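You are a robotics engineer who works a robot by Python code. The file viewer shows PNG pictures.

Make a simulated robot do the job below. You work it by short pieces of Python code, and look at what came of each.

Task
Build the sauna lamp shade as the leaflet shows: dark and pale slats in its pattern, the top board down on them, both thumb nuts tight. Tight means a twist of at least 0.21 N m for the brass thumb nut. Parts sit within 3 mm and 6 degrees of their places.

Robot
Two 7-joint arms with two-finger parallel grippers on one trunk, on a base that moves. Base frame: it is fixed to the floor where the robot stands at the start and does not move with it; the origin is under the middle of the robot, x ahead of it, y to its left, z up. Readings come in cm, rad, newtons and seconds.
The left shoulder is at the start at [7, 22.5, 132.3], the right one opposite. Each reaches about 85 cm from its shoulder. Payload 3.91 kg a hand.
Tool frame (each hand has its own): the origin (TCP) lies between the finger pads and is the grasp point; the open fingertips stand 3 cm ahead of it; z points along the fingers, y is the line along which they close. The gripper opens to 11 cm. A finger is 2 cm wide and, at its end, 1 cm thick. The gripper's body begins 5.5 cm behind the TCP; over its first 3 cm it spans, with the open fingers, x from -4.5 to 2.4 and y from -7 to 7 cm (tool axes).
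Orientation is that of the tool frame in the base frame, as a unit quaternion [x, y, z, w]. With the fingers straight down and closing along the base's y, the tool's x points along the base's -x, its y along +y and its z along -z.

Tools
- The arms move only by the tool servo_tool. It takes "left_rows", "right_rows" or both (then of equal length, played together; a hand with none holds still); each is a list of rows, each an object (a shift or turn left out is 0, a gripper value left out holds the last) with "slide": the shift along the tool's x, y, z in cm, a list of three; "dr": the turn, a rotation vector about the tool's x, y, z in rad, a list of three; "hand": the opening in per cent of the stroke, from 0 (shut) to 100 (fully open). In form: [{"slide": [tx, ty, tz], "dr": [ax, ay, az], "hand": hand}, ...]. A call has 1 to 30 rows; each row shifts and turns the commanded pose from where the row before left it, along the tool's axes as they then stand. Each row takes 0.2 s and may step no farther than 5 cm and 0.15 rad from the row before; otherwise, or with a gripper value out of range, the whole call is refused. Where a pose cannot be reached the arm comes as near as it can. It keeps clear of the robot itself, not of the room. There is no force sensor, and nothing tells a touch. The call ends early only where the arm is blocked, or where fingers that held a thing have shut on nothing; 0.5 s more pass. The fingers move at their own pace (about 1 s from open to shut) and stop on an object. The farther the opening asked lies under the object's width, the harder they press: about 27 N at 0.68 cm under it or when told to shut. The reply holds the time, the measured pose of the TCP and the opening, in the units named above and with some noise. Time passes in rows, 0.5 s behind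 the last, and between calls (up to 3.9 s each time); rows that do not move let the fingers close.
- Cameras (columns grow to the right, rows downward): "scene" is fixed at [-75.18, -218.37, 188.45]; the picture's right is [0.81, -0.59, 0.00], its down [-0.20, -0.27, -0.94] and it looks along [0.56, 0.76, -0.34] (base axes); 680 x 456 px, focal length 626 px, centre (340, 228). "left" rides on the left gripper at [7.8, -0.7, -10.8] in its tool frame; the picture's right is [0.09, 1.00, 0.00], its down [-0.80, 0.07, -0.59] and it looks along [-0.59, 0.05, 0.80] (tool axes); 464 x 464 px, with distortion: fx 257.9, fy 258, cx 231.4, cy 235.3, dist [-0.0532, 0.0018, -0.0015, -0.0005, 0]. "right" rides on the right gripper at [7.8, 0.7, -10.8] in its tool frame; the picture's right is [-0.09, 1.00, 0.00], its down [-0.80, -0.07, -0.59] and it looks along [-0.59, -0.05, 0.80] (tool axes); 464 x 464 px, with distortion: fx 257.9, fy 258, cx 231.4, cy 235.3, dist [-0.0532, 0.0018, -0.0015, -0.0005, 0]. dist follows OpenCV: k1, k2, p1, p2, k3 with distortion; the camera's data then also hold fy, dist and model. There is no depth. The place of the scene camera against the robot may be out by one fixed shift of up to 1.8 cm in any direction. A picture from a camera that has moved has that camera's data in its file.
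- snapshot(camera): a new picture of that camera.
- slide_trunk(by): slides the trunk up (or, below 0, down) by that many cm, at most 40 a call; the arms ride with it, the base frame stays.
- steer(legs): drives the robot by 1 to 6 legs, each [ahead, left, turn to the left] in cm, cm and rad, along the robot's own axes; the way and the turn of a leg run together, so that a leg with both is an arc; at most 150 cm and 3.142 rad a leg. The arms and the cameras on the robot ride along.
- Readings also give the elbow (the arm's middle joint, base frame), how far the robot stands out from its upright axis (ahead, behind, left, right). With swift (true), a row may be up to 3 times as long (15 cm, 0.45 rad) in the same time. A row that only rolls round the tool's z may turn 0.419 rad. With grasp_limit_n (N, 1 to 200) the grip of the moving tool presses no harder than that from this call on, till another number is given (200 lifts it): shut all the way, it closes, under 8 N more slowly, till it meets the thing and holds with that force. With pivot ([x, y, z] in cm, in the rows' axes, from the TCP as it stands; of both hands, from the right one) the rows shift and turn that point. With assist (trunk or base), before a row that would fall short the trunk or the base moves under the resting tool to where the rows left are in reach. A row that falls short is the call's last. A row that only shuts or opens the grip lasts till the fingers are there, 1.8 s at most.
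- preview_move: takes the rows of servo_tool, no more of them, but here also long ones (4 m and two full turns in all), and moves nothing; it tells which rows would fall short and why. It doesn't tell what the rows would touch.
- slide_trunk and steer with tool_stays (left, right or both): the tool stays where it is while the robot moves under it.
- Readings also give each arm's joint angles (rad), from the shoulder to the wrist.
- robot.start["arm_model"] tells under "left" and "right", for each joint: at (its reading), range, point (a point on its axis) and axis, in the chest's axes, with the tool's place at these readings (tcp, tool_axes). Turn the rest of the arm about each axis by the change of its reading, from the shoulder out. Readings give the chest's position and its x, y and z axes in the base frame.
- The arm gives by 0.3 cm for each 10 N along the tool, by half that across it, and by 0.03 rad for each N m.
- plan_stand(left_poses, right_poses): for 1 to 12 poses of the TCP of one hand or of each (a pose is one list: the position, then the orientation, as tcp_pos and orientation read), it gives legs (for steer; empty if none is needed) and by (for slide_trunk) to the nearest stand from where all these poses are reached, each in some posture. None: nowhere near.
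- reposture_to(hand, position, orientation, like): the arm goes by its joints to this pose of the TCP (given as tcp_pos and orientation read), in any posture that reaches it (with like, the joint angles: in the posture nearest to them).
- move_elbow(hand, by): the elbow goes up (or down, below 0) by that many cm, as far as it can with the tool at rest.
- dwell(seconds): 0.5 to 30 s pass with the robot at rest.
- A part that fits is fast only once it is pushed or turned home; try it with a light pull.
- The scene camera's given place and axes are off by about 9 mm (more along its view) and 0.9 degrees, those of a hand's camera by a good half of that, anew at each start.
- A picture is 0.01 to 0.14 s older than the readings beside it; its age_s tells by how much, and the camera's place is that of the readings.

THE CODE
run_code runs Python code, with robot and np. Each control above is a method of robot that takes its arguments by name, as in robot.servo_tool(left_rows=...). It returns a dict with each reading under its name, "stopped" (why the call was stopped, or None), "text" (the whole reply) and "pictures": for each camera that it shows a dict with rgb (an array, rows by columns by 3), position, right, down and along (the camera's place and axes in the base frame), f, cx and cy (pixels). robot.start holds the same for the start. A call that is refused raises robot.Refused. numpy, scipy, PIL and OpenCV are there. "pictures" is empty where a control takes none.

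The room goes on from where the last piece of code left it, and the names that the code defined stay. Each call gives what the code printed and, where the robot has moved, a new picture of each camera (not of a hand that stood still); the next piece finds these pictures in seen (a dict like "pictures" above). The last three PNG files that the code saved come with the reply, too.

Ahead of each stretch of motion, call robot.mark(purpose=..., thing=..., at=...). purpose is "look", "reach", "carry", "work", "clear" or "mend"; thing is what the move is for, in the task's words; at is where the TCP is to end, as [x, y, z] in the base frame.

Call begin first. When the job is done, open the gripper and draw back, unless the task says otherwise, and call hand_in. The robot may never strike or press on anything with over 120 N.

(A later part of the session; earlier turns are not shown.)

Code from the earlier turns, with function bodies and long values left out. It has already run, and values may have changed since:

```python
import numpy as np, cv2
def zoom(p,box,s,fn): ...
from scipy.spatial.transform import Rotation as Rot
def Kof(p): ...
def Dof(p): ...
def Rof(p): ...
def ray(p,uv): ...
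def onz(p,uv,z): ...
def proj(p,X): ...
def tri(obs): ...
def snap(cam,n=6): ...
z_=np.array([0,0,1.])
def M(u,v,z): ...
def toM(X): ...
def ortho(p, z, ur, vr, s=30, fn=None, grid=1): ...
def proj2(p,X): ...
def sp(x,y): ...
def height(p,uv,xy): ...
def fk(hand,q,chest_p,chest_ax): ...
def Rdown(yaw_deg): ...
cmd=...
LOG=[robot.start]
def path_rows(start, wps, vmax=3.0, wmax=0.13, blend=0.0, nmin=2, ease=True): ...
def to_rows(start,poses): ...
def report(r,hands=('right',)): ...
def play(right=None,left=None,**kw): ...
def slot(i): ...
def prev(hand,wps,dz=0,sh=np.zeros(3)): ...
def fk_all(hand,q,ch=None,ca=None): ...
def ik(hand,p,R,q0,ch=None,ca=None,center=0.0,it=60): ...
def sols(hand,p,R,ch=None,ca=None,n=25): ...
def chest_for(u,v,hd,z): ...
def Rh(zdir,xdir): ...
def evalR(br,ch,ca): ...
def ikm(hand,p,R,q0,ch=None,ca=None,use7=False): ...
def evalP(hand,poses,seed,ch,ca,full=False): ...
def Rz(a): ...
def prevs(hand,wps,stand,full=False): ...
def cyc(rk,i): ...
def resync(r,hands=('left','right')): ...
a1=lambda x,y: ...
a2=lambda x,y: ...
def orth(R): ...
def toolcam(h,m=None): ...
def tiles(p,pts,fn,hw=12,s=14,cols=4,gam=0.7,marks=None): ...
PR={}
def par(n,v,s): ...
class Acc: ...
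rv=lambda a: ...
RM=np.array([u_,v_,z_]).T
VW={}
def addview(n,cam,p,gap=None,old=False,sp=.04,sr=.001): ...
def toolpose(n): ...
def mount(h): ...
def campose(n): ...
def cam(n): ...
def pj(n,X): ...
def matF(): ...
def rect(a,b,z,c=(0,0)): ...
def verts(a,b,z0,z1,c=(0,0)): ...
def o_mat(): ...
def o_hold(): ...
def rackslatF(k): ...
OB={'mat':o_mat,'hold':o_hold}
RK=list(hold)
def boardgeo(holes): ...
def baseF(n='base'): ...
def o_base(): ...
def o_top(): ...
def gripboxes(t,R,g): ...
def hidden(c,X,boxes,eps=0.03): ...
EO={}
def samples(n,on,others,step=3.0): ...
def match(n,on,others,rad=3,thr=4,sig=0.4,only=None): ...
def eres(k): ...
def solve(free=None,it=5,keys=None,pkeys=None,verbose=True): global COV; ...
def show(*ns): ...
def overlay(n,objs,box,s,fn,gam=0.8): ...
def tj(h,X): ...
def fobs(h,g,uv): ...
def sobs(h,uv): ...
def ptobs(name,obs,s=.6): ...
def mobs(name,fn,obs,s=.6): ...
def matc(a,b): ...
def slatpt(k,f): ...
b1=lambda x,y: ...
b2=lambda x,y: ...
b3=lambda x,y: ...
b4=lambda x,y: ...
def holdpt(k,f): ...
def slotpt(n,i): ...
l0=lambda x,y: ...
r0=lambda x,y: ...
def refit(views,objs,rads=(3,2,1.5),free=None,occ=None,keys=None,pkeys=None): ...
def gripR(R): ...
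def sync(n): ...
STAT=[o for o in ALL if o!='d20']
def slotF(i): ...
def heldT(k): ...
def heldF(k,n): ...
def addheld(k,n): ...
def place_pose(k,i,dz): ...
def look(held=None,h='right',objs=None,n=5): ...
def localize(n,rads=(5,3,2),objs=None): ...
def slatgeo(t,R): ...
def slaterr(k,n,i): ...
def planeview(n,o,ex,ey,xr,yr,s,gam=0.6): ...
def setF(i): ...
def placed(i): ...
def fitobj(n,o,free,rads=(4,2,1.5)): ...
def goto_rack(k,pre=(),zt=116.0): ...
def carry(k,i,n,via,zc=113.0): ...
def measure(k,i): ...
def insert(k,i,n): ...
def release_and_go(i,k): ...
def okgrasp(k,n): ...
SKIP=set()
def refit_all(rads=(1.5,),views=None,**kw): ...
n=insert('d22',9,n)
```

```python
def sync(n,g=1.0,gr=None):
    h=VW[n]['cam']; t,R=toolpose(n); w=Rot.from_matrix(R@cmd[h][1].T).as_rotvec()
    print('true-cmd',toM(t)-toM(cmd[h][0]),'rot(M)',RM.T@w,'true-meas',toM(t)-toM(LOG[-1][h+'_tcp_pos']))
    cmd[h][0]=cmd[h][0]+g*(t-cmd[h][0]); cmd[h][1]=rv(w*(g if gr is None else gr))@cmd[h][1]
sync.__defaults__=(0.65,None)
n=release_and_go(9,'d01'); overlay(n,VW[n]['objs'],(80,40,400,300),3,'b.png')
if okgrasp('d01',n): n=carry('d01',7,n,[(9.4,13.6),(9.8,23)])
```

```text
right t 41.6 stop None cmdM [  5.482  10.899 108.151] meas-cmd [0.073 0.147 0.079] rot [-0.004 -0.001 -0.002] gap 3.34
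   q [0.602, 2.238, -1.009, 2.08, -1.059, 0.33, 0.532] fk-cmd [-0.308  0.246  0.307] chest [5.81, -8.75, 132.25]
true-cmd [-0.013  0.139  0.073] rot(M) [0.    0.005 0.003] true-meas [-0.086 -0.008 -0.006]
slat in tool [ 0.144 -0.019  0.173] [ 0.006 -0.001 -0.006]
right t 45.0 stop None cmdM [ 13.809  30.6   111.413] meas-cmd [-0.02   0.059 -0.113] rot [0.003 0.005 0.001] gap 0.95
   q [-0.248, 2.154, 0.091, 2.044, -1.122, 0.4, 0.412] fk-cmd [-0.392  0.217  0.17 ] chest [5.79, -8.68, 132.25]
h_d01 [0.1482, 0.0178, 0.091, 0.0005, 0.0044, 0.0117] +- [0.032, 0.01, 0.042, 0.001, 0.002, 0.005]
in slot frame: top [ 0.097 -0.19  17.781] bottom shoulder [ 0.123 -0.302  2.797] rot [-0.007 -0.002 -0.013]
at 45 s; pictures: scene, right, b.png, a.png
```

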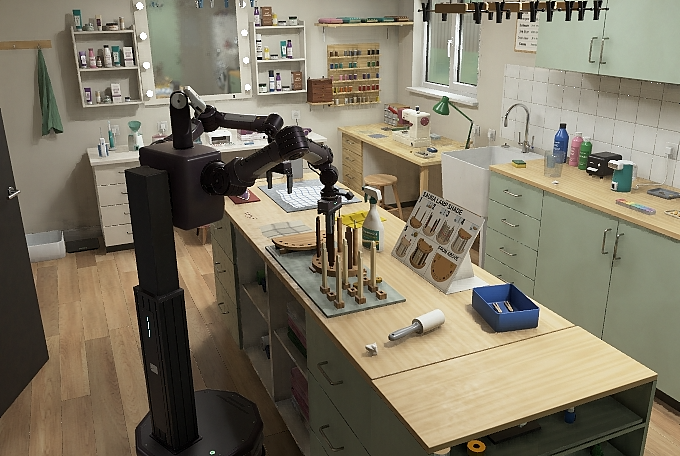

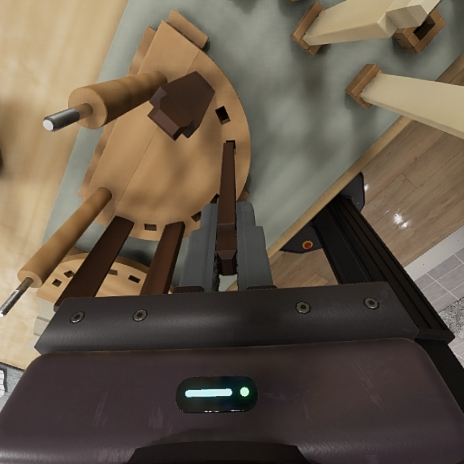

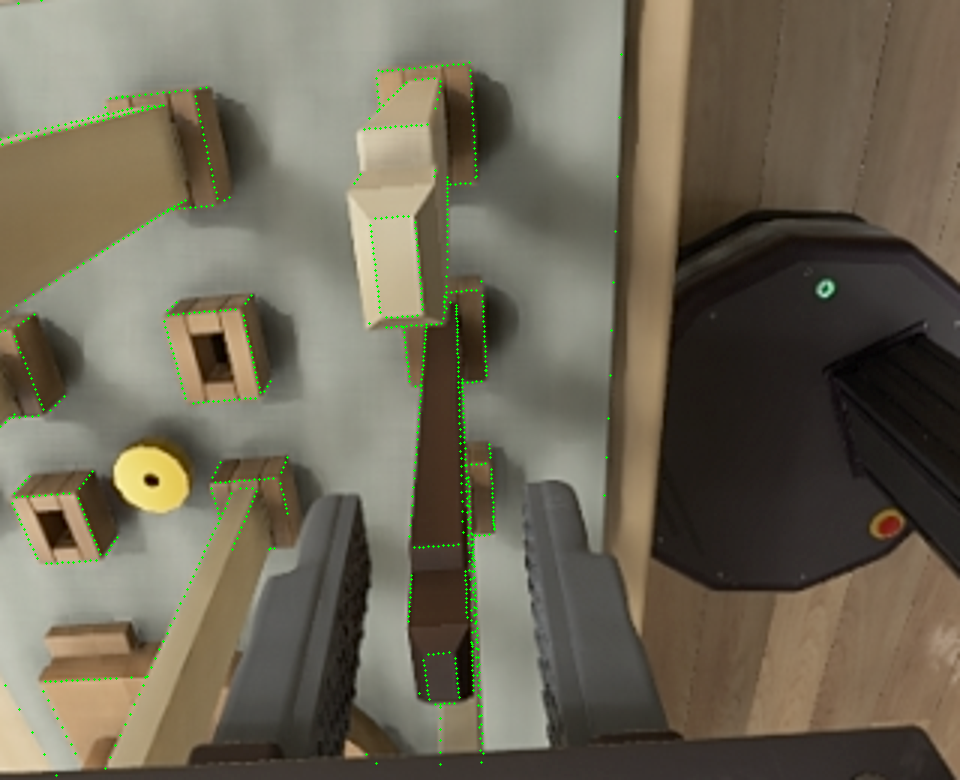

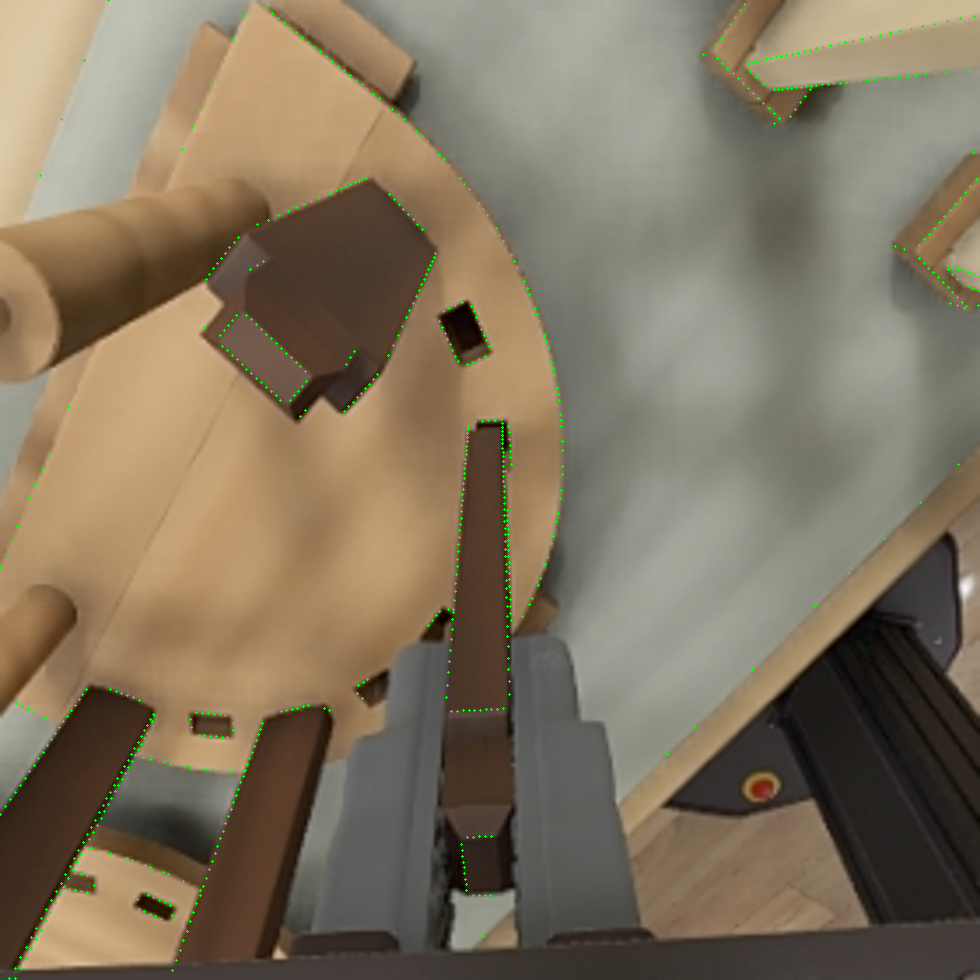

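```python
def refine(n,k=None):
    fr=['v_'+n]+['i_'+o[1:] for o in VW[n]['objs'] if o[0]=='S']+(['h_'+k] if k else [])
    for rad in (2.5,1.5):
        for o in VW[n]['objs']: match(n,o,VW[n]['objs'],rad,sig={'mat':0.9,'hold':0.7}.get(o,0.45))
        solve(fr,it=3,keys=[q for q in EO if q[0]==n or (q[1][0]=='S' and q[0] not in SKIP)],pkeys=[],verbose=False)
refine(n,'d01'); show('i_1','i_3','i_9','h_d01'); slaterr('d01',n,7)
def insert(k,i,n):
    PR['h_'+k][0][5]=0.004
    sync(n,.8,.6)
    wp=[place_pose(k,i,d)+(0.,) for d in (2.5,2.1,1.7,1.2,0.6,0.0,-0.3)]
    r=play(right=wp)
    n=look(k); SKIP.add(n); localize(n); slaterr(k,n,i); match(n,'H'+n,VW[n]['objs'],3); e=eres((n,'H'+n)); print('slat residual',np.median(np.abs(e)).round(2)); EO.pop((n,'H'+n))
    overlay(n,VW[n]['objs'],(130,60,330,300),3,'c.png'); return n
n=insert('d01',7,n)
```

```text
i_1 [0.0088, 0.0163, 0.0025, -0.0038, -0.0141, 0.0962] +- [0.008, 0.009, 0.001, 0.001, 0.003, 0.021]
i_3 [-0.0077, -0.0063, 0.0032, -0.0005, 0.0141, 0.1] +- [0.031, 0.014, 0.002, 0.005, 0.014, 0.059]
i_9 [0.0103, 0.0379, -0.0021, -0.0032, 0.0029, 0.0706] +- [0.028, 0.016, 0.001, 0.002, 0.014, 0.044]
h_d01 [0.1485, 0.0196, 0.0906, 0.0006, 0.0044, 0.0128] +- [0.032, 0.01, 0.042, 0.001, 0.002, 0.005]
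in slot frame: top [ 0.04  -0.178 17.749] bottom shoulder [ 0.108 -0.301  2.765] rot [-0.008 -0.005 -0.014]
true-cmd [ 0.053  0.006 -0.043] rot(M) [-0.    -0.005 -0.001] true-meas [ 0.073 -0.053  0.07 ]
right t 46.7 stop None cmdM [ 13.718  30.717 108.306] meas-cmd [ 0.057 -0.092  0.404] rot [-0.005  0.01   0.005] gap 0.95
   q [-0.333, 2.142, 0.096, 2.037, -1.073, 0.344, 0.424] fk-cmd [-0.371  0.035  0.668] chest [5.66, -8.71, 132.29]
in slot frame: top [-0.015 -0.054 15.149] bottom shoulder [-0.064 -0.182  0.165] rot [-0.009  0.003 -0.004]
slat residual 0.48
at 47 s; pictures: scene, right, c.png
```

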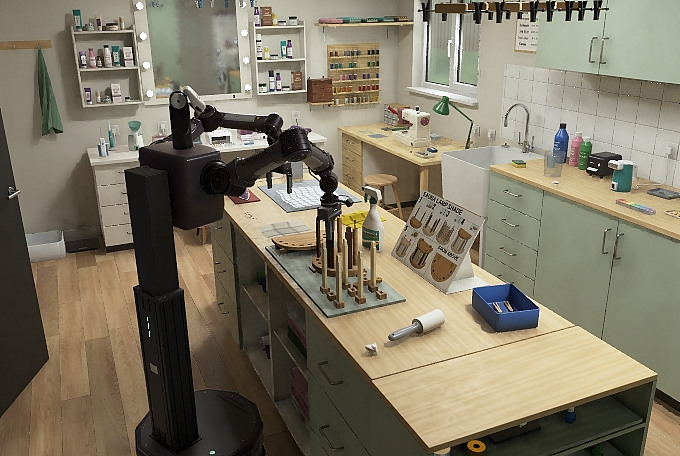

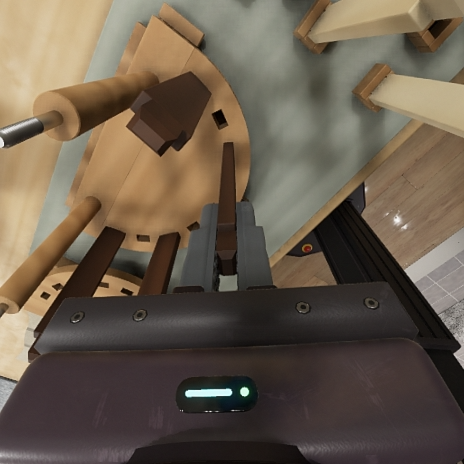

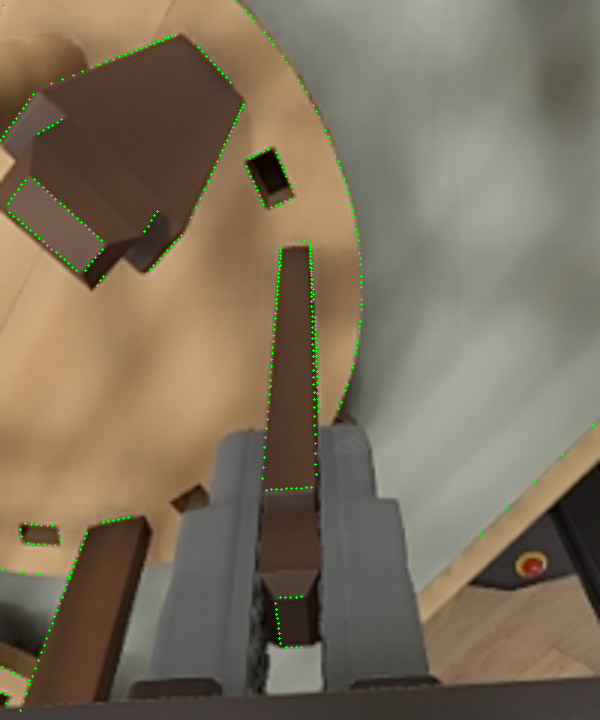

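```python
def perim(a,b):
    s=rect(a,b,0); return np.vstack([s[:,0]+(s[:,1]-s[:,0])*f for f in np.linspace(0,1,8)])
def clearance(ps):
    body=np.vstack([perim(2.56,.96),perim(2.1,3.1)]); best=(9,'')
    for (p0,Q0,_),(p1,Q1,_) in zip(ps,ps[1:]):
        for f in (0,.25,.5,.75):
            X=(body@Q0.T+p0)*(1-f)+(body@Q1.T+p1)*f
            for o in STAT:
                if o in RK or o[0]=='S':
                    t,R,hs=OB[o]()[1][0]; d=np.linalg.norm(np.maximum(np.abs((X-t)@R)[:,:2]-hs[:2],0),axis=1).min(); best=min(best,(d,o))
            for t,R,hs in OB['base']()[1][:2]: best=min(best,(np.linalg.norm((X-t)[:,:2],axis=1).min()-1,'post'))
    return best
def carry_path(k,i,via,g,zc=113.0):
    Rg=gripR(matF()[1]); pe,Re=place_pose(k,i,2.75)
    pts=[g+z_*1.2,g+z_*3.8]+[M(*w[:2],zc) for w in via]+[pe+z_*1.0]
    d=np.r_[0,np.cumsum([np.linalg.norm(b-a) for a,b in zip(pts[1:],pts[2:])])]; fr=np.r_[0,d/d[-1]]
    for j,w in enumerate(via):
        if len(w)>2: fr[2+j]=w[2]
    rot=Rot.from_matrix(Re@Rg.T).as_rotvec()
    return [(g,Rg,25.),(g,Rg,0.)]+path_rows((g,Rg,0.),[(q,rv(rot*f)@Rg) for q,f in zip(pts,fr)]+[(pe,Re)],blend=1.3,wmax=0.145)
def carry(k,i,n,via,zc=113.0):
    t,R=rackslatF(k); Rg=gripR(matF()[1]); p=cmd['right'][0]; g=np.r_[t[:2],p[2]]
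    a=Rg.T@(t-toolpose(n)[0]); par('h_'+k,[0.05,0.015,a[2],0,-0.002,0.004],[.1,.04,.06,.01,.002,.004]); 
    if k in STAT: STAT.remove(k)
    ps=carry_path(k,i,via,g,zc); c=clearance(ps); print('clearance',c,len(ps))
    assert c[0]>0.6
    robot.mark(purpose='carry',thing=('dark' if k[0]=='d' else 'pale')+' slat',at=place_pose(k,i,0)[0].tolist())
    r=play(right=ps); return measure(k,i)
def measure(k,i):
    n=look(k); localize(n); refine(n,k); show('h_'+k); slaterr(k,n,i)
    overlay(n,VW[n]['objs'],(90,20,370,300),3.5,'a.png'); return n
def rad(i,d):
    s,Q=slotF(i); return tuple(toM(s-Q[:,0]*d)[:2])
n=release_and_go(7,'p02'); overlay(n,VW[n]['objs'],(80,40,400,300),2.5,'b.png')
if okgrasp('p02',n): n=carry('p02',2,n,[(9,32,0.1),(12.5,36.5,0.4),rad(2,-3.2)+(0.95,)])
```

```text
right t 50.3 stop None cmdM [  5.54   17.28  108.151] meas-cmd [ 0.05  -0.003  0.149] rot [-0.001  0.007 -0.   ] gap 3.34
   q [0.485, 2.21, -0.827, 2.213, -1.045, 0.295, 0.757] fk-cmd [-0.394  0.108  0.336] chest [5.68, -8.76, 132.29]
true-cmd [-0.112  0.042  0.176] rot(M) [-0.006  0.004 -0.   ] true-meas [-0.163  0.045  0.027]
slat in tool [ 0.043 -0.111  0.276] [ 0.005 -0.007 -0.007]
clearance (np.float64(0.7164743640731653), 'S1') 18
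right t 54.8 stop None cmdM [ 16.665  45.64  111.541] meas-cmd [0.281 0.025 0.069] rot [-0.004 -0.003  0.003] gap 0.95
   q [-0.798, 2.403, 0.695, 1.827, -1.141, 0.445, 2.426] fk-cmd [-0.235  0.058  0.204] chest [5.85, -8.75, 132.25]
h_p02 [0.0614, -0.024, 0.229, -0.0015, -0.0015, 0.0024] +- [0.035, 0.012, 0.045, 0.001, 0.002, 0.003]
in slot frame: top [ 0.013  0.039 17.894] bottom shoulder [-0.028  0.13   2.91 ] rot [0.006 0.003 0.003]
at 55 s; pictures: scene, right, b.png, a.png
```

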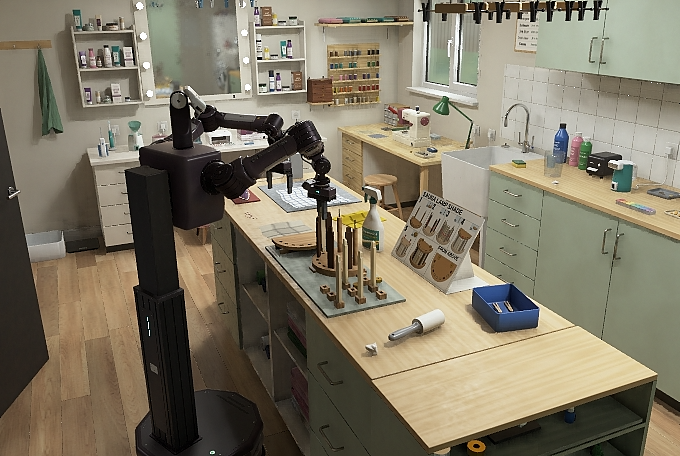

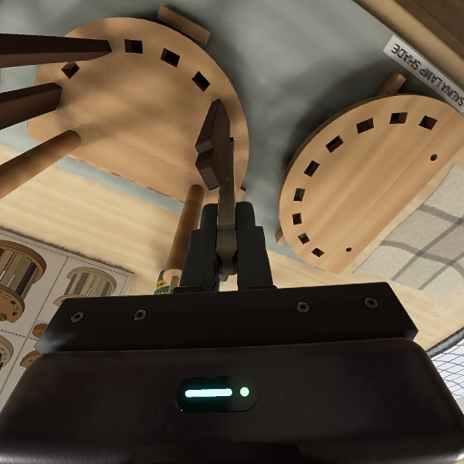

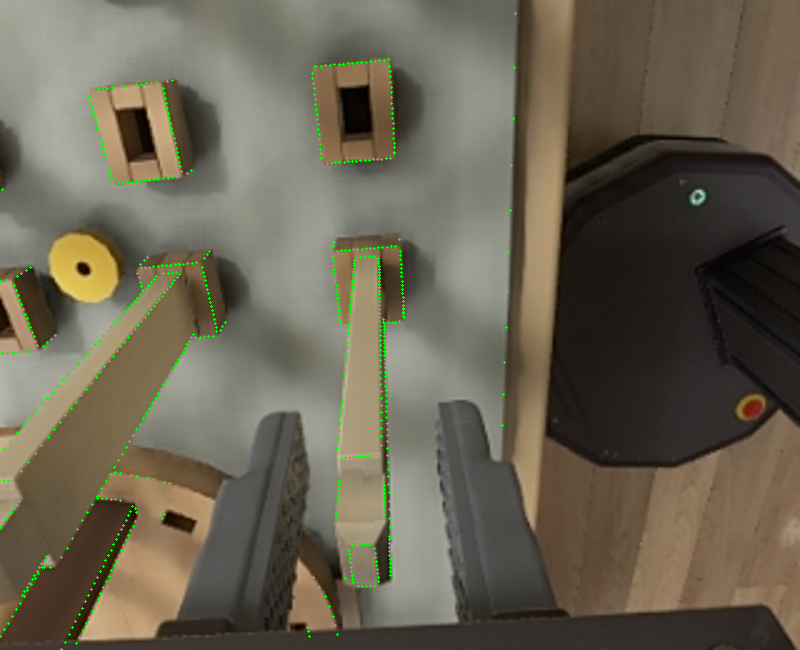

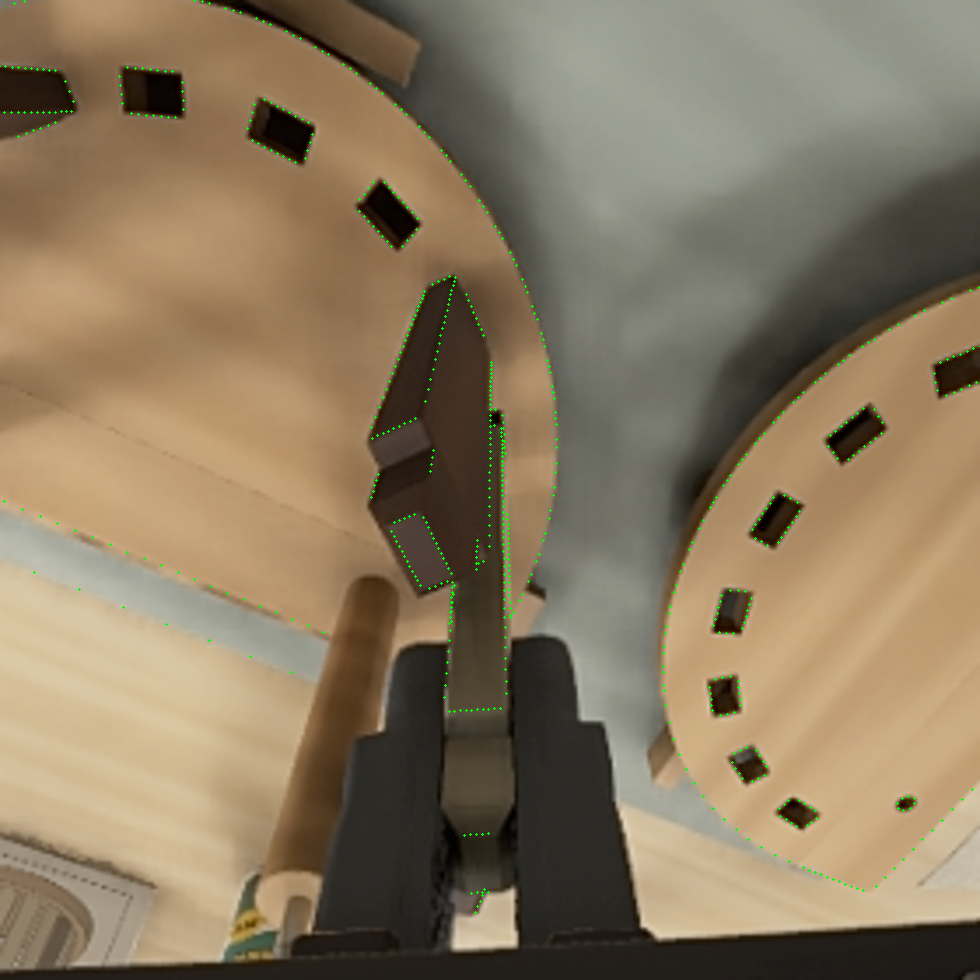

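```python
def seated(k,n,i):
    t,R=heldF(k,n); s,Q=slotF(i); return abs((t-s)[2]-15.12)<0.12 and LOG[-1]['stopped'] is None
n=insert('p02',2,n); print(seated('p02',n,2)); show('i_1','i_3','i_7','i_9')
print(rad(8,3),rad(4,3),rad(5,3),rad(6,3))
```

```text
true-cmd [0.029 0.047 0.113] rot(M) [ 0.004 -0.005  0.001] true-meas [-0.252  0.022  0.044]
right t 56.4 stop None cmdM [ 16.656  45.68  108.444] meas-cmd [-0.019 -0.001  0.296] rot [0.006 0.004 0.001] gap 0.95
   q [-0.864, 2.416, 0.681, 1.819, -1.093, 0.398, 2.442] fk-cmd [-0.385  0.133  0.559] chest [5.66, -8.65, 132.35]
in slot frame: top [-0.071 -0.001 15.059] bottom shoulder [-0.024 -0.01   0.074] rot [-0.001 -0.003 -0.001]
slat residual 1.03
True
i_1 [0.0097, 0.0172, 0.0027, -0.0039, -0.0139, 0.1029] +- 
i_3 [-0.0179, -0.0093, 0.0023, -0.0001, -0.0111, 0.1311] +- 
i_7 [-0.0165, 0.0209, 0.0028, -0.0025, -0.0015, 0.0818] +- 
i_9 [-0.0084, 0.0288, -0.0027, -0.0017, -0.0089, 0.0511] +- 
(np.float64(14.905801775607005), np.float64(25.751158481130215)) (np.float64(9.358440223929756), np.float64(41.49894016055143)) (np.float64(8.528121869614337), np.float64(37.06524125049605)) (np.float64(9.264946987195112), np.float64(32.615049868022545))
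at 56 s; pictures: scene, right, c.png
```

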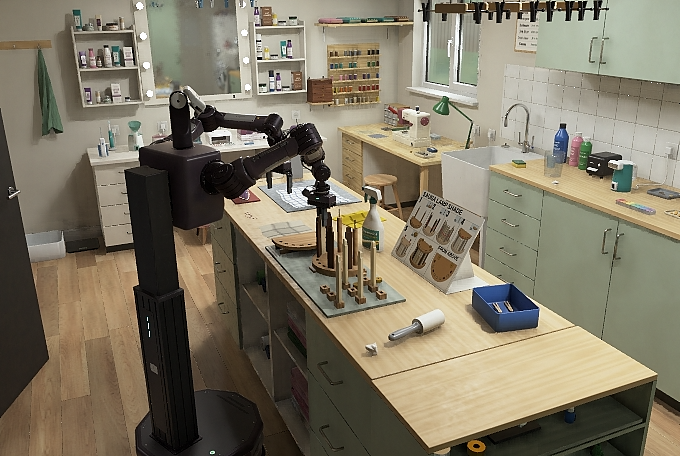

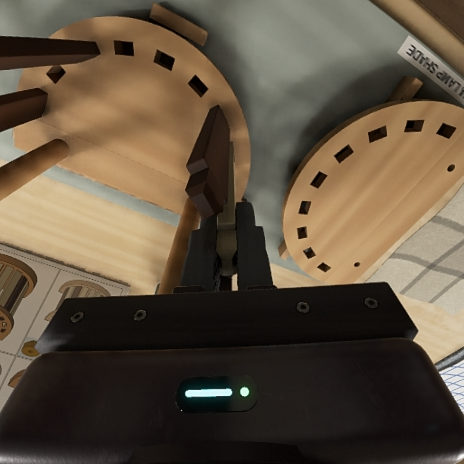

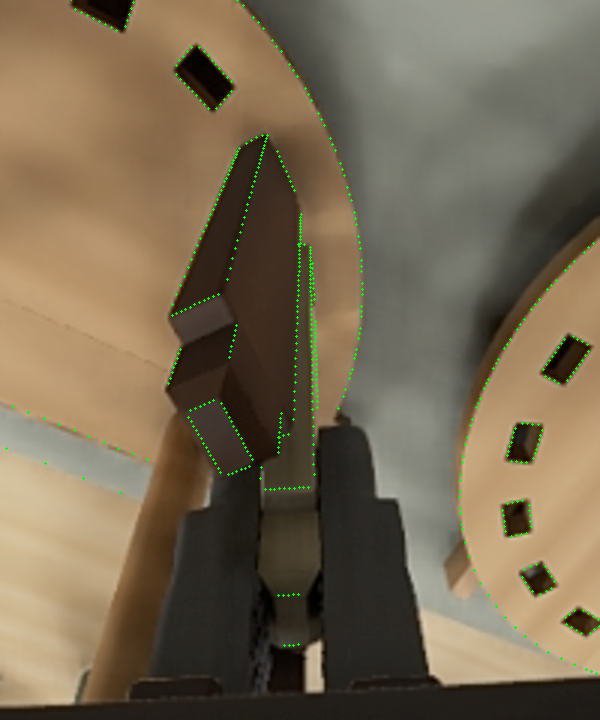

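```python
def aligned(k,n,i):
    t,R=heldF(k,n); s,Q=slotF(i); e=Q.T@(t-R[:,2]*15-s); return np.abs(e[:2]).max()<0.35 and LOG[-1]['stopped'] is None
def cycle(iprev,k,i,via):
    n=release_and_go(iprev,k); overlay(n,VW[n]['objs'],(80,40,400,300),2,'b.png')
    if not okgrasp(k,n): print('grasp?'); return n,False
    n=carry(k,i,n,via)
    if not aligned(k,n,i): print('align?'); return n,False
    n=insert(k,i,n); ok=seated(k,n,i); print('seated',ok); return n,ok
n,ok=cycle(2,'p12',4,[(9.7,26,0),(9.6,33,0.3)])
```

```text
right t 60.5 stop None cmdM [ 13.625  17.221 108.151] meas-cmd [-0.106 -0.121  0.049] rot [0.    0.    0.008] gap 3.35
   q [0.134, 2.08, -0.501, 1.92, -1.073, 0.36, 0.721] fk-cmd [-0.588  0.006  0.168] chest [5.63, -8.86, 132.4]
true-cmd [-0.072 -0.015 -0.06 ] rot(M) [ 0.002  0.003 -0.006] true-meas [ 0.034  0.106 -0.109]
slat in tool [-0.015 -0.071  0.04 ] [ 0.004  0.002 -0.006]
clearance (np.float64(0.7710210694077004), 'S3') 14
right t 64.1 stop None cmdM [ 12.198  40.485 111.305] meas-cmd [ 0.138 -0.01  -0.195] rot [-0.002  0.002 -0.001] gap 0.95
   q [-0.539, 2.314, 0.429, 2.073, -1.047, 0.422, 1.761] fk-cmd [-0.217  0.047 -0.082] chest [5.92, -8.69, 132.28]
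h_p12 [0.0825, -0.0108, 0.0135, 0.0048, -0.0009, -0.0016] +- [0.03, 0.008, 0.04, 0.001, 0.002, 0.003]
in slot frame: top [ 0.11  -0.101 17.602] bottom shoulder [ 0.106 -0.119  2.617] rot [-0.001  0.     0.007]
true-cmd [ 0.054 -0.094 -0.16 ] rot(M) [0.002 0.005 0.001] true-meas [-0.083 -0.084  0.036]
right t 65.7 stop None cmdM [ 12.185  40.524 108.229] meas-cmd [0.046 0.009 0.381] rot [ 0.011  0.005 -0.001] gap 0.95
   q [-0.613, 2.323, 0.426, 2.072, -0.998, 0.358, 1.78] fk-cmd [-0.484  0.279  0.448] chest [5.7, -8.61, 132.28]
in slot frame: top [-0.077  0.02  15.106] bottom shoulder [ 0.018 -0.004  0.122] rot [-0.002 -0.006  0.003]
slat residual 0.85
seated True
at 66 s; pictures: scene, right, b.png, a.png, c.png
```

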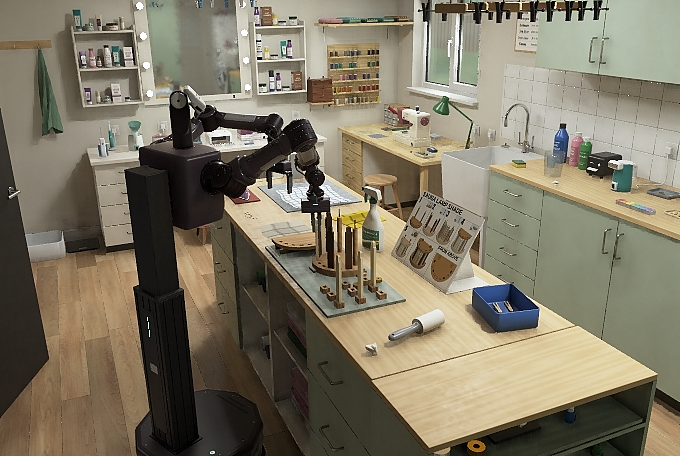

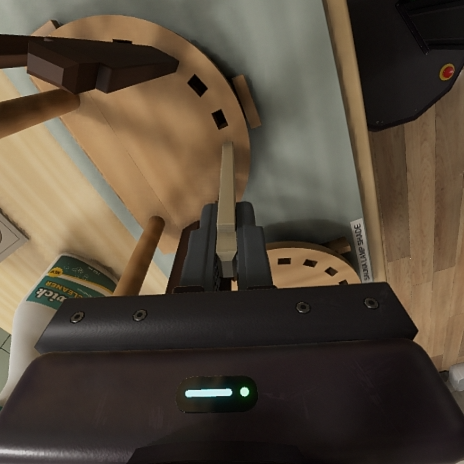

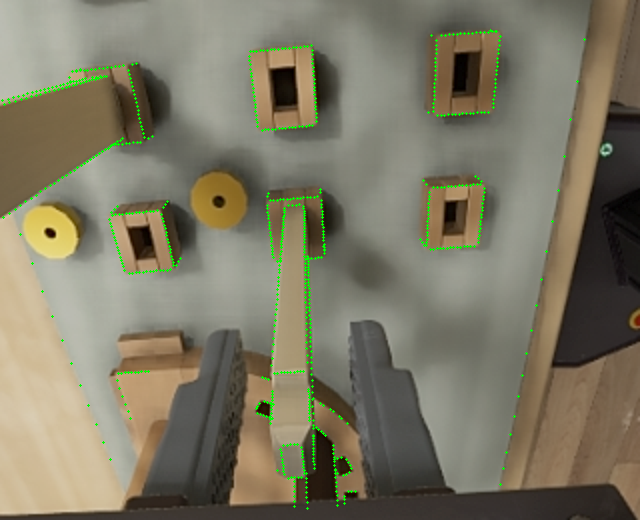

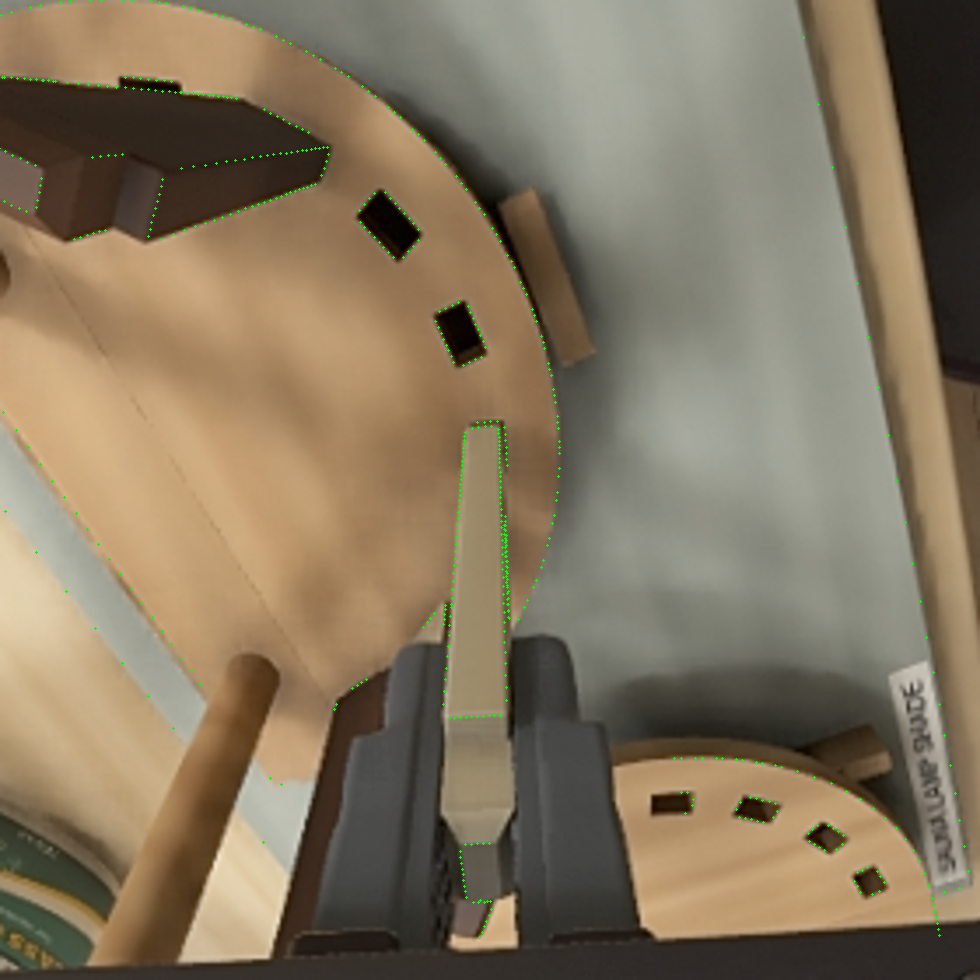

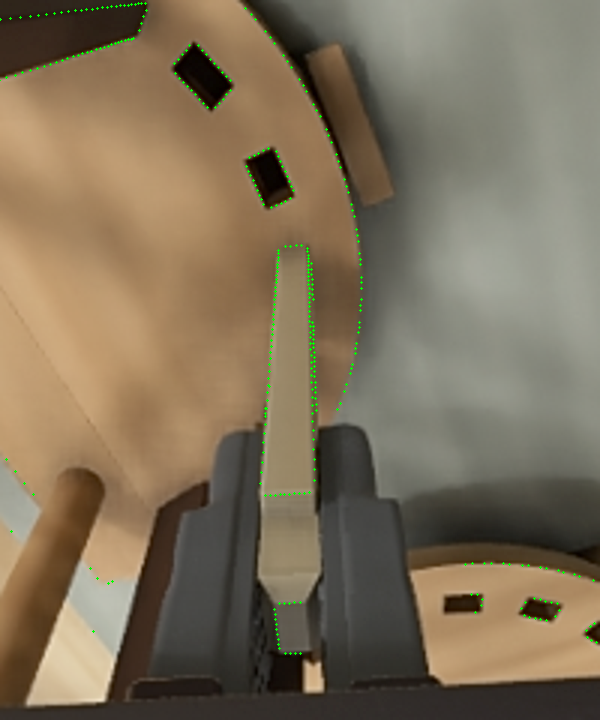

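```python
n,ok=cycle(4,'p00',5,[(9.6,34,0.5)])
```

```text
right t 70.2 stop None cmdM [  5.426   4.519 108.151] meas-cmd [ 0.028 -0.004  0.219] rot [0.006 0.005 0.004] gap 3.37
   q [0.581, 2.272, -1.115, 1.927, -0.991, 0.393, 0.363] fk-cmd [-0.342  0.189  0.475] chest [5.68, -8.81, 132.42]
true-cmd [0.007 0.04  0.244] rot(M) [-0.004 -0.002 -0.004] true-meas [-0.021  0.044  0.024]
slat in tool [0.038 0.008 0.344] [-0.002 -0.002 -0.002]
clearance (np.float64(0.8329500348777656), 'S4') 16
right t 74.2 stop None cmdM [ 11.543  37.084 111.609] meas-cmd [ 0.017  0.089 -0.049] rot [ 0.005  0.002 -0.001] gap 0.93
   q [-0.405, 2.243, 0.311, 2.129, -1.077, 0.407, 1.342] fk-cmd [-0.348  0.089  0.096] chest [5.88, -8.86, 132.27]
h_p00 [0.0692, -0.0237, 0.3941, 0.0058, -0.0019, 0.012] +- [0.029, 0.011, 0.039, 0.001, 0.002, 0.004]
in slot frame: top [-0.01   0.038 17.581] bottom shoulder [0.095 0.035 2.597] rot [-0.    -0.007 -0.004]
true-cmd [-0.048  0.058 -0.103] rot(M) [-0.    -0.001  0.004] true-meas [-0.066 -0.032 -0.054]
right t 75.8 stop None cmdM [ 11.507  37.104 108.609] meas-cmd [-0.039  0.121  0.181] rot [0.006 0.004 0.002] gap 0.93
   q [-0.483, 2.241, 0.302, 2.121, -1.026, 0.346, 1.349] fk-cmd [-0.441  0.109  0.521] chest [5.68, -8.72, 132.33]
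in slot frame: top [-0.046 -0.021 14.982] bottom shoulder [ 0.023 -0.05  -0.002] rot [-0.002 -0.005  0.003]
slat residual 0.63
seated False
at 76 s; pictures: scene, right, b.png, a.png, c.png
```

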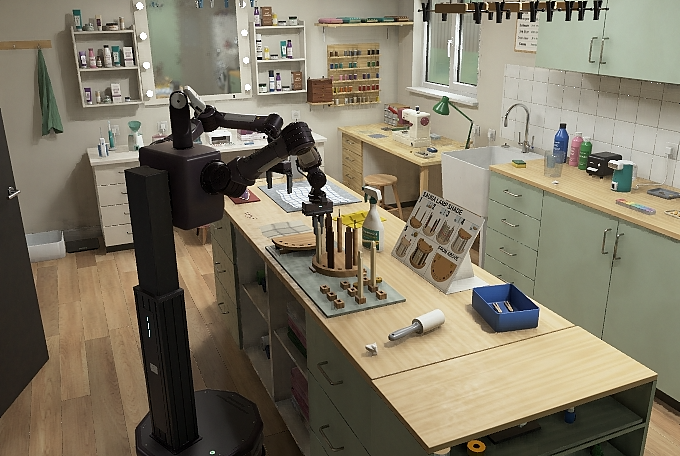

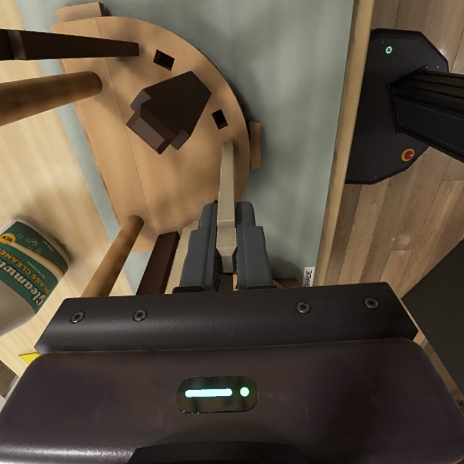

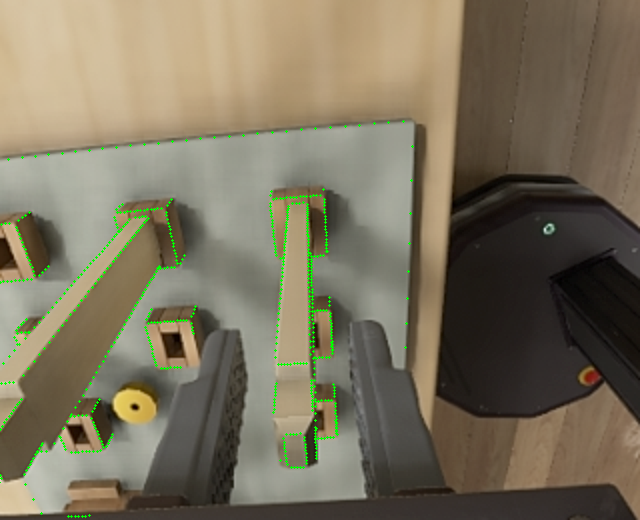

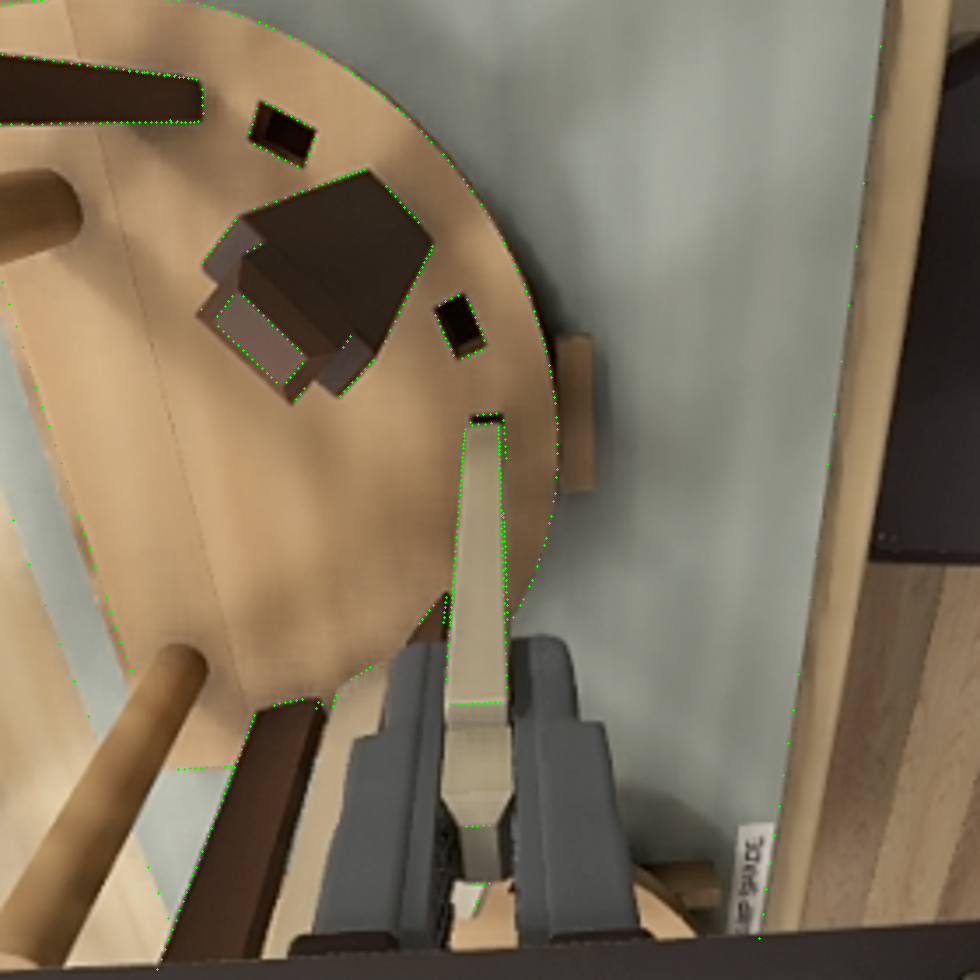

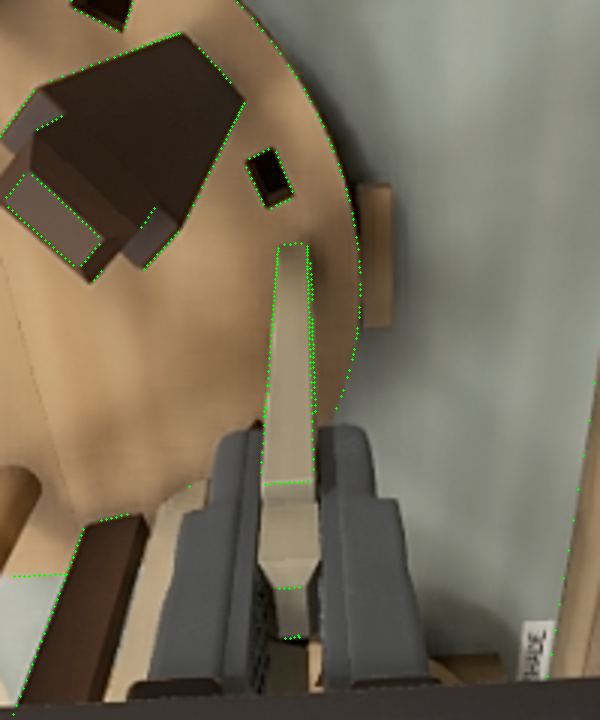

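```python
n,ok=cycle(5,'p10',6,[(8.9,27,0.8),rad(6,3)+(1.0,)])
```

```text
right t 80.1 stop None cmdM [ 13.51    4.452 108.151] meas-cmd [-0.092 -0.178  0.089] rot [-0.004  0.005 -0.002] gap 3.35
   q [0.267, 2.105, -0.808, 1.649, -1.035, 0.469, 0.358] fk-cmd [-0.609 -0.03   0.362] chest [5.65, -8.8, 132.31]
true-cmd [-0.169 -0.122  0.055] rot(M) [-0.004  0.006  0.001] true-meas [-0.077  0.055 -0.035]
slat in tool [-0.126 -0.167  0.153] [ 0.008 -0.004  0.   ]
clearance (np.float64(0.7547655088286035), 'S5') 16
right t 84.1 stop None cmdM [ 12.092  33.664 111.42 ] meas-cmd [ 0.114 -0.014  0.   ] rot [0.001 0.002 0.004] gap 0.95
   q [-0.302, 2.192, 0.175, 2.11, -1.094, 0.4, 0.88] fk-cmd [-0.314  0.026  0.275] chest [5.73, -8.81, 132.41]
h_p10 [-0.0193, -0.0238, 0.1937, -0.0039, -0.0021, 0.0016] +- [0.038, 0.012, 0.045, 0.001, 0.002, 0.004]
in slot frame: top [ 0.184 -0.055 17.7  ] bottom shoulder [ 0.144 -0.054  2.715] rot [0.    0.003 0.003]
true-cmd [ 0.179 -0.069  0.004] rot(M) [ 0.    -0.001  0.001] true-meas [ 0.065 -0.055  0.004]
right t 85.8 stop None cmdM [ 12.078  33.586 108.409] meas-cmd [-0.036  0.111  0.371] rot [-0.004  0.004  0.004] gap 0.95
   q [-0.382, 2.18, 0.173, 2.107, -1.045, 0.335, 0.89] fk-cmd [-0.398  0.257  0.533] chest [5.69, -8.64, 132.33]
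in slot frame: top [ 0.014  0.054 15.041] bottom shoulder [-0.067  0.028  0.057] rot [-0.002  0.005  0.001]
slat residual 0.82
seated True
at 86 s; pictures: scene, right, b.png, a.png, c.png
```

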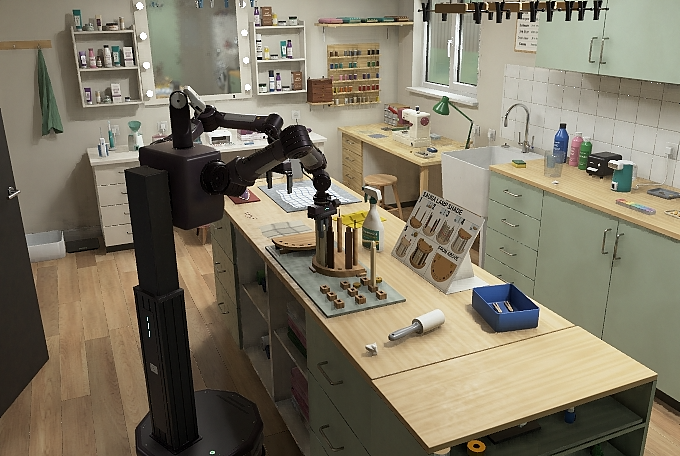

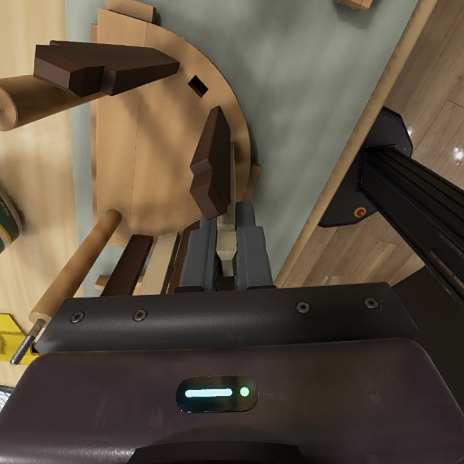

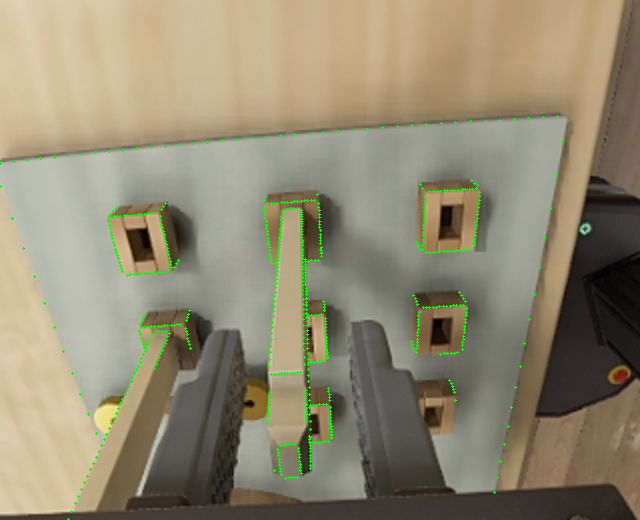

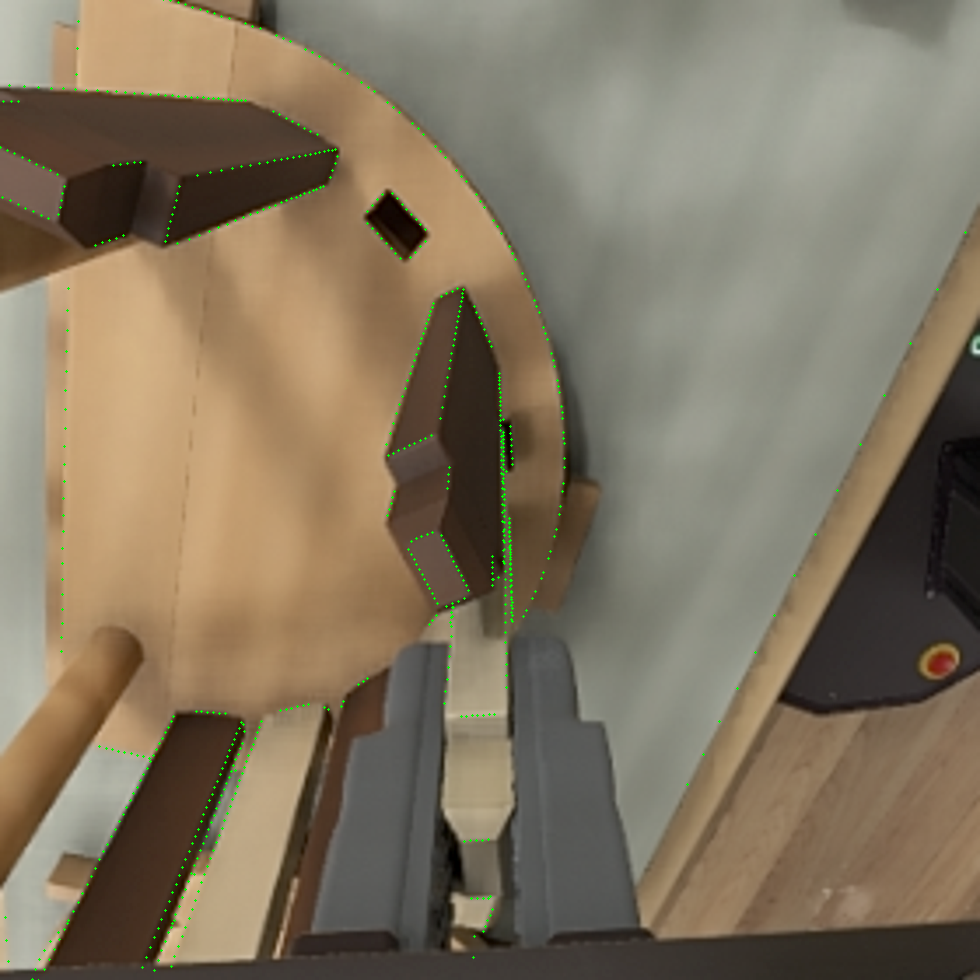

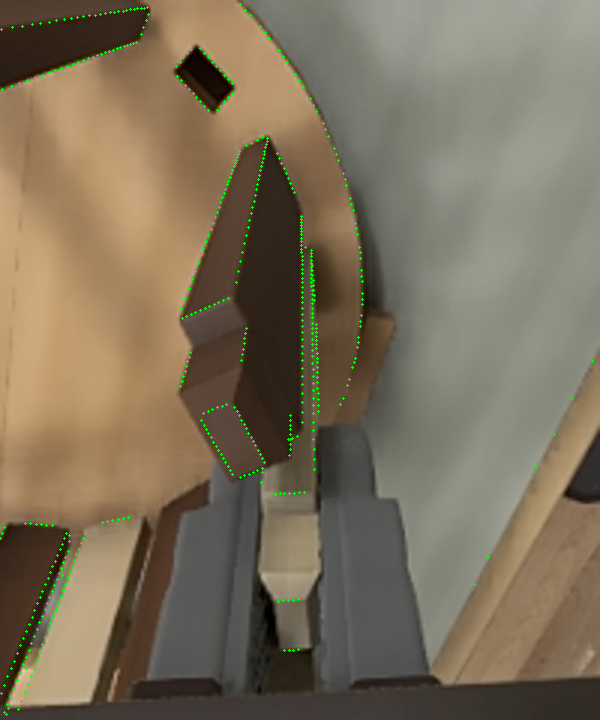

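```python
n,ok=cycle(6,'p21',8,[(15.2,22.5,0.9),rad(8,2.6)+(1.0,)])
show(*['i_%d'%i for i in (1,2,3,4,5,6,7,9)])
```

```text
right t 89.7 stop None cmdM [ 21.652  10.777 108.151] meas-cmd [-0.126  0.014  0.069] rot [0.005 0.004 0.006] gap 3.33
   q [-0.255, 2.033, -0.223, 1.471, -1.101, 0.487, 0.473] fk-cmd [-0.566  0.257  0.427] chest [5.77, -8.76, 132.33]
true-cmd [-0.172  0.187  0.162] rot(M) [-0.002 -0.004 -0.005] true-meas [-0.046  0.173  0.093]
slat in tool [ 0.185 -0.172  0.263] [-0.001 -0.002 -0.012]
clearance (np.float64(0.7766909460259949), 'S7') 14
right t 93.4 stop None cmdM [ 16.396  28.372 111.527] meas-cmd [-0.134 -0.092 -0.117] rot [ 0.003 -0.001 -0.003] gap 0.93
   q [-0.253, 2.255, -0.023, 1.955, -0.997, 0.48, -0.003] fk-cmd [-0.591  0.112  0.287] chest [5.78, -8.74, 132.28]
h_p21 [0.0792, 0.0065, 0.1896, 0.0014, -0.0016, 0.0087] +- [0.035, 0.008, 0.046, 0.001, 0.002, 0.003]
in slot frame: top [ 0.021  0.051 17.835] bottom shoulder [0.045 0.044 2.851] rot [-0.    -0.002  0.001]
true-cmd [-0.063  0.051  0.029] rot(M) [ 0.    -0.     0.005] true-meas [0.071 0.143 0.146]
right t 95.0 stop None cmdM [ 16.367  28.38  108.405] meas-cmd [ 0.11  -0.053  0.555] rot [0.001 0.003 0.003] gap 0.93
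   q [-0.337, 2.229, -0.014, 1.941, -0.953, 0.421, 0.012] fk-cmd [-0.41   0.053  0.559] chest [5.68, -8.65, 132.24]
in slot frame: top [ 0.01  -0.044 15.112] bottom shoulder [ 0.015 -0.079  0.128] rot [-0.002 -0.    -0.003]
slat residual 0.58
seated True
i_1 [0.0098, 0.022, 0.0016, -0.0037, -0.0105, 0.0558] +- 
i_2 [0.0085, 0.0106, 0.0032, -0.0034, 0.0135, 0.1059] +- 
i_3 [-0.0108, -0.0009, 0.0025, -0.0006, -0.0051, 0.1361] +- 
i_4 [-0.0047, -0.0065, 0.004, 0.0002, -0.0133, 0.0998] +- 
i_5 [-0.0222, -0.0079, -0.0048, -0.0013, 0.001, 0.1045] +- 
i_6 [0.0061, 0.0034, 0.0009, -0.0016, 0.0053, 0.1] +- 
i_7 [-0.0155, 0.0203, 0.0001, -0.0025, -0.0043, 0.0593] +- 
i_9 [-0.0083, 0.0262, -0.0028, -0.0011, -0.002, 0.0521] +-
at 95 s; pictures: scene, right, b.png, a.png, c.png
```

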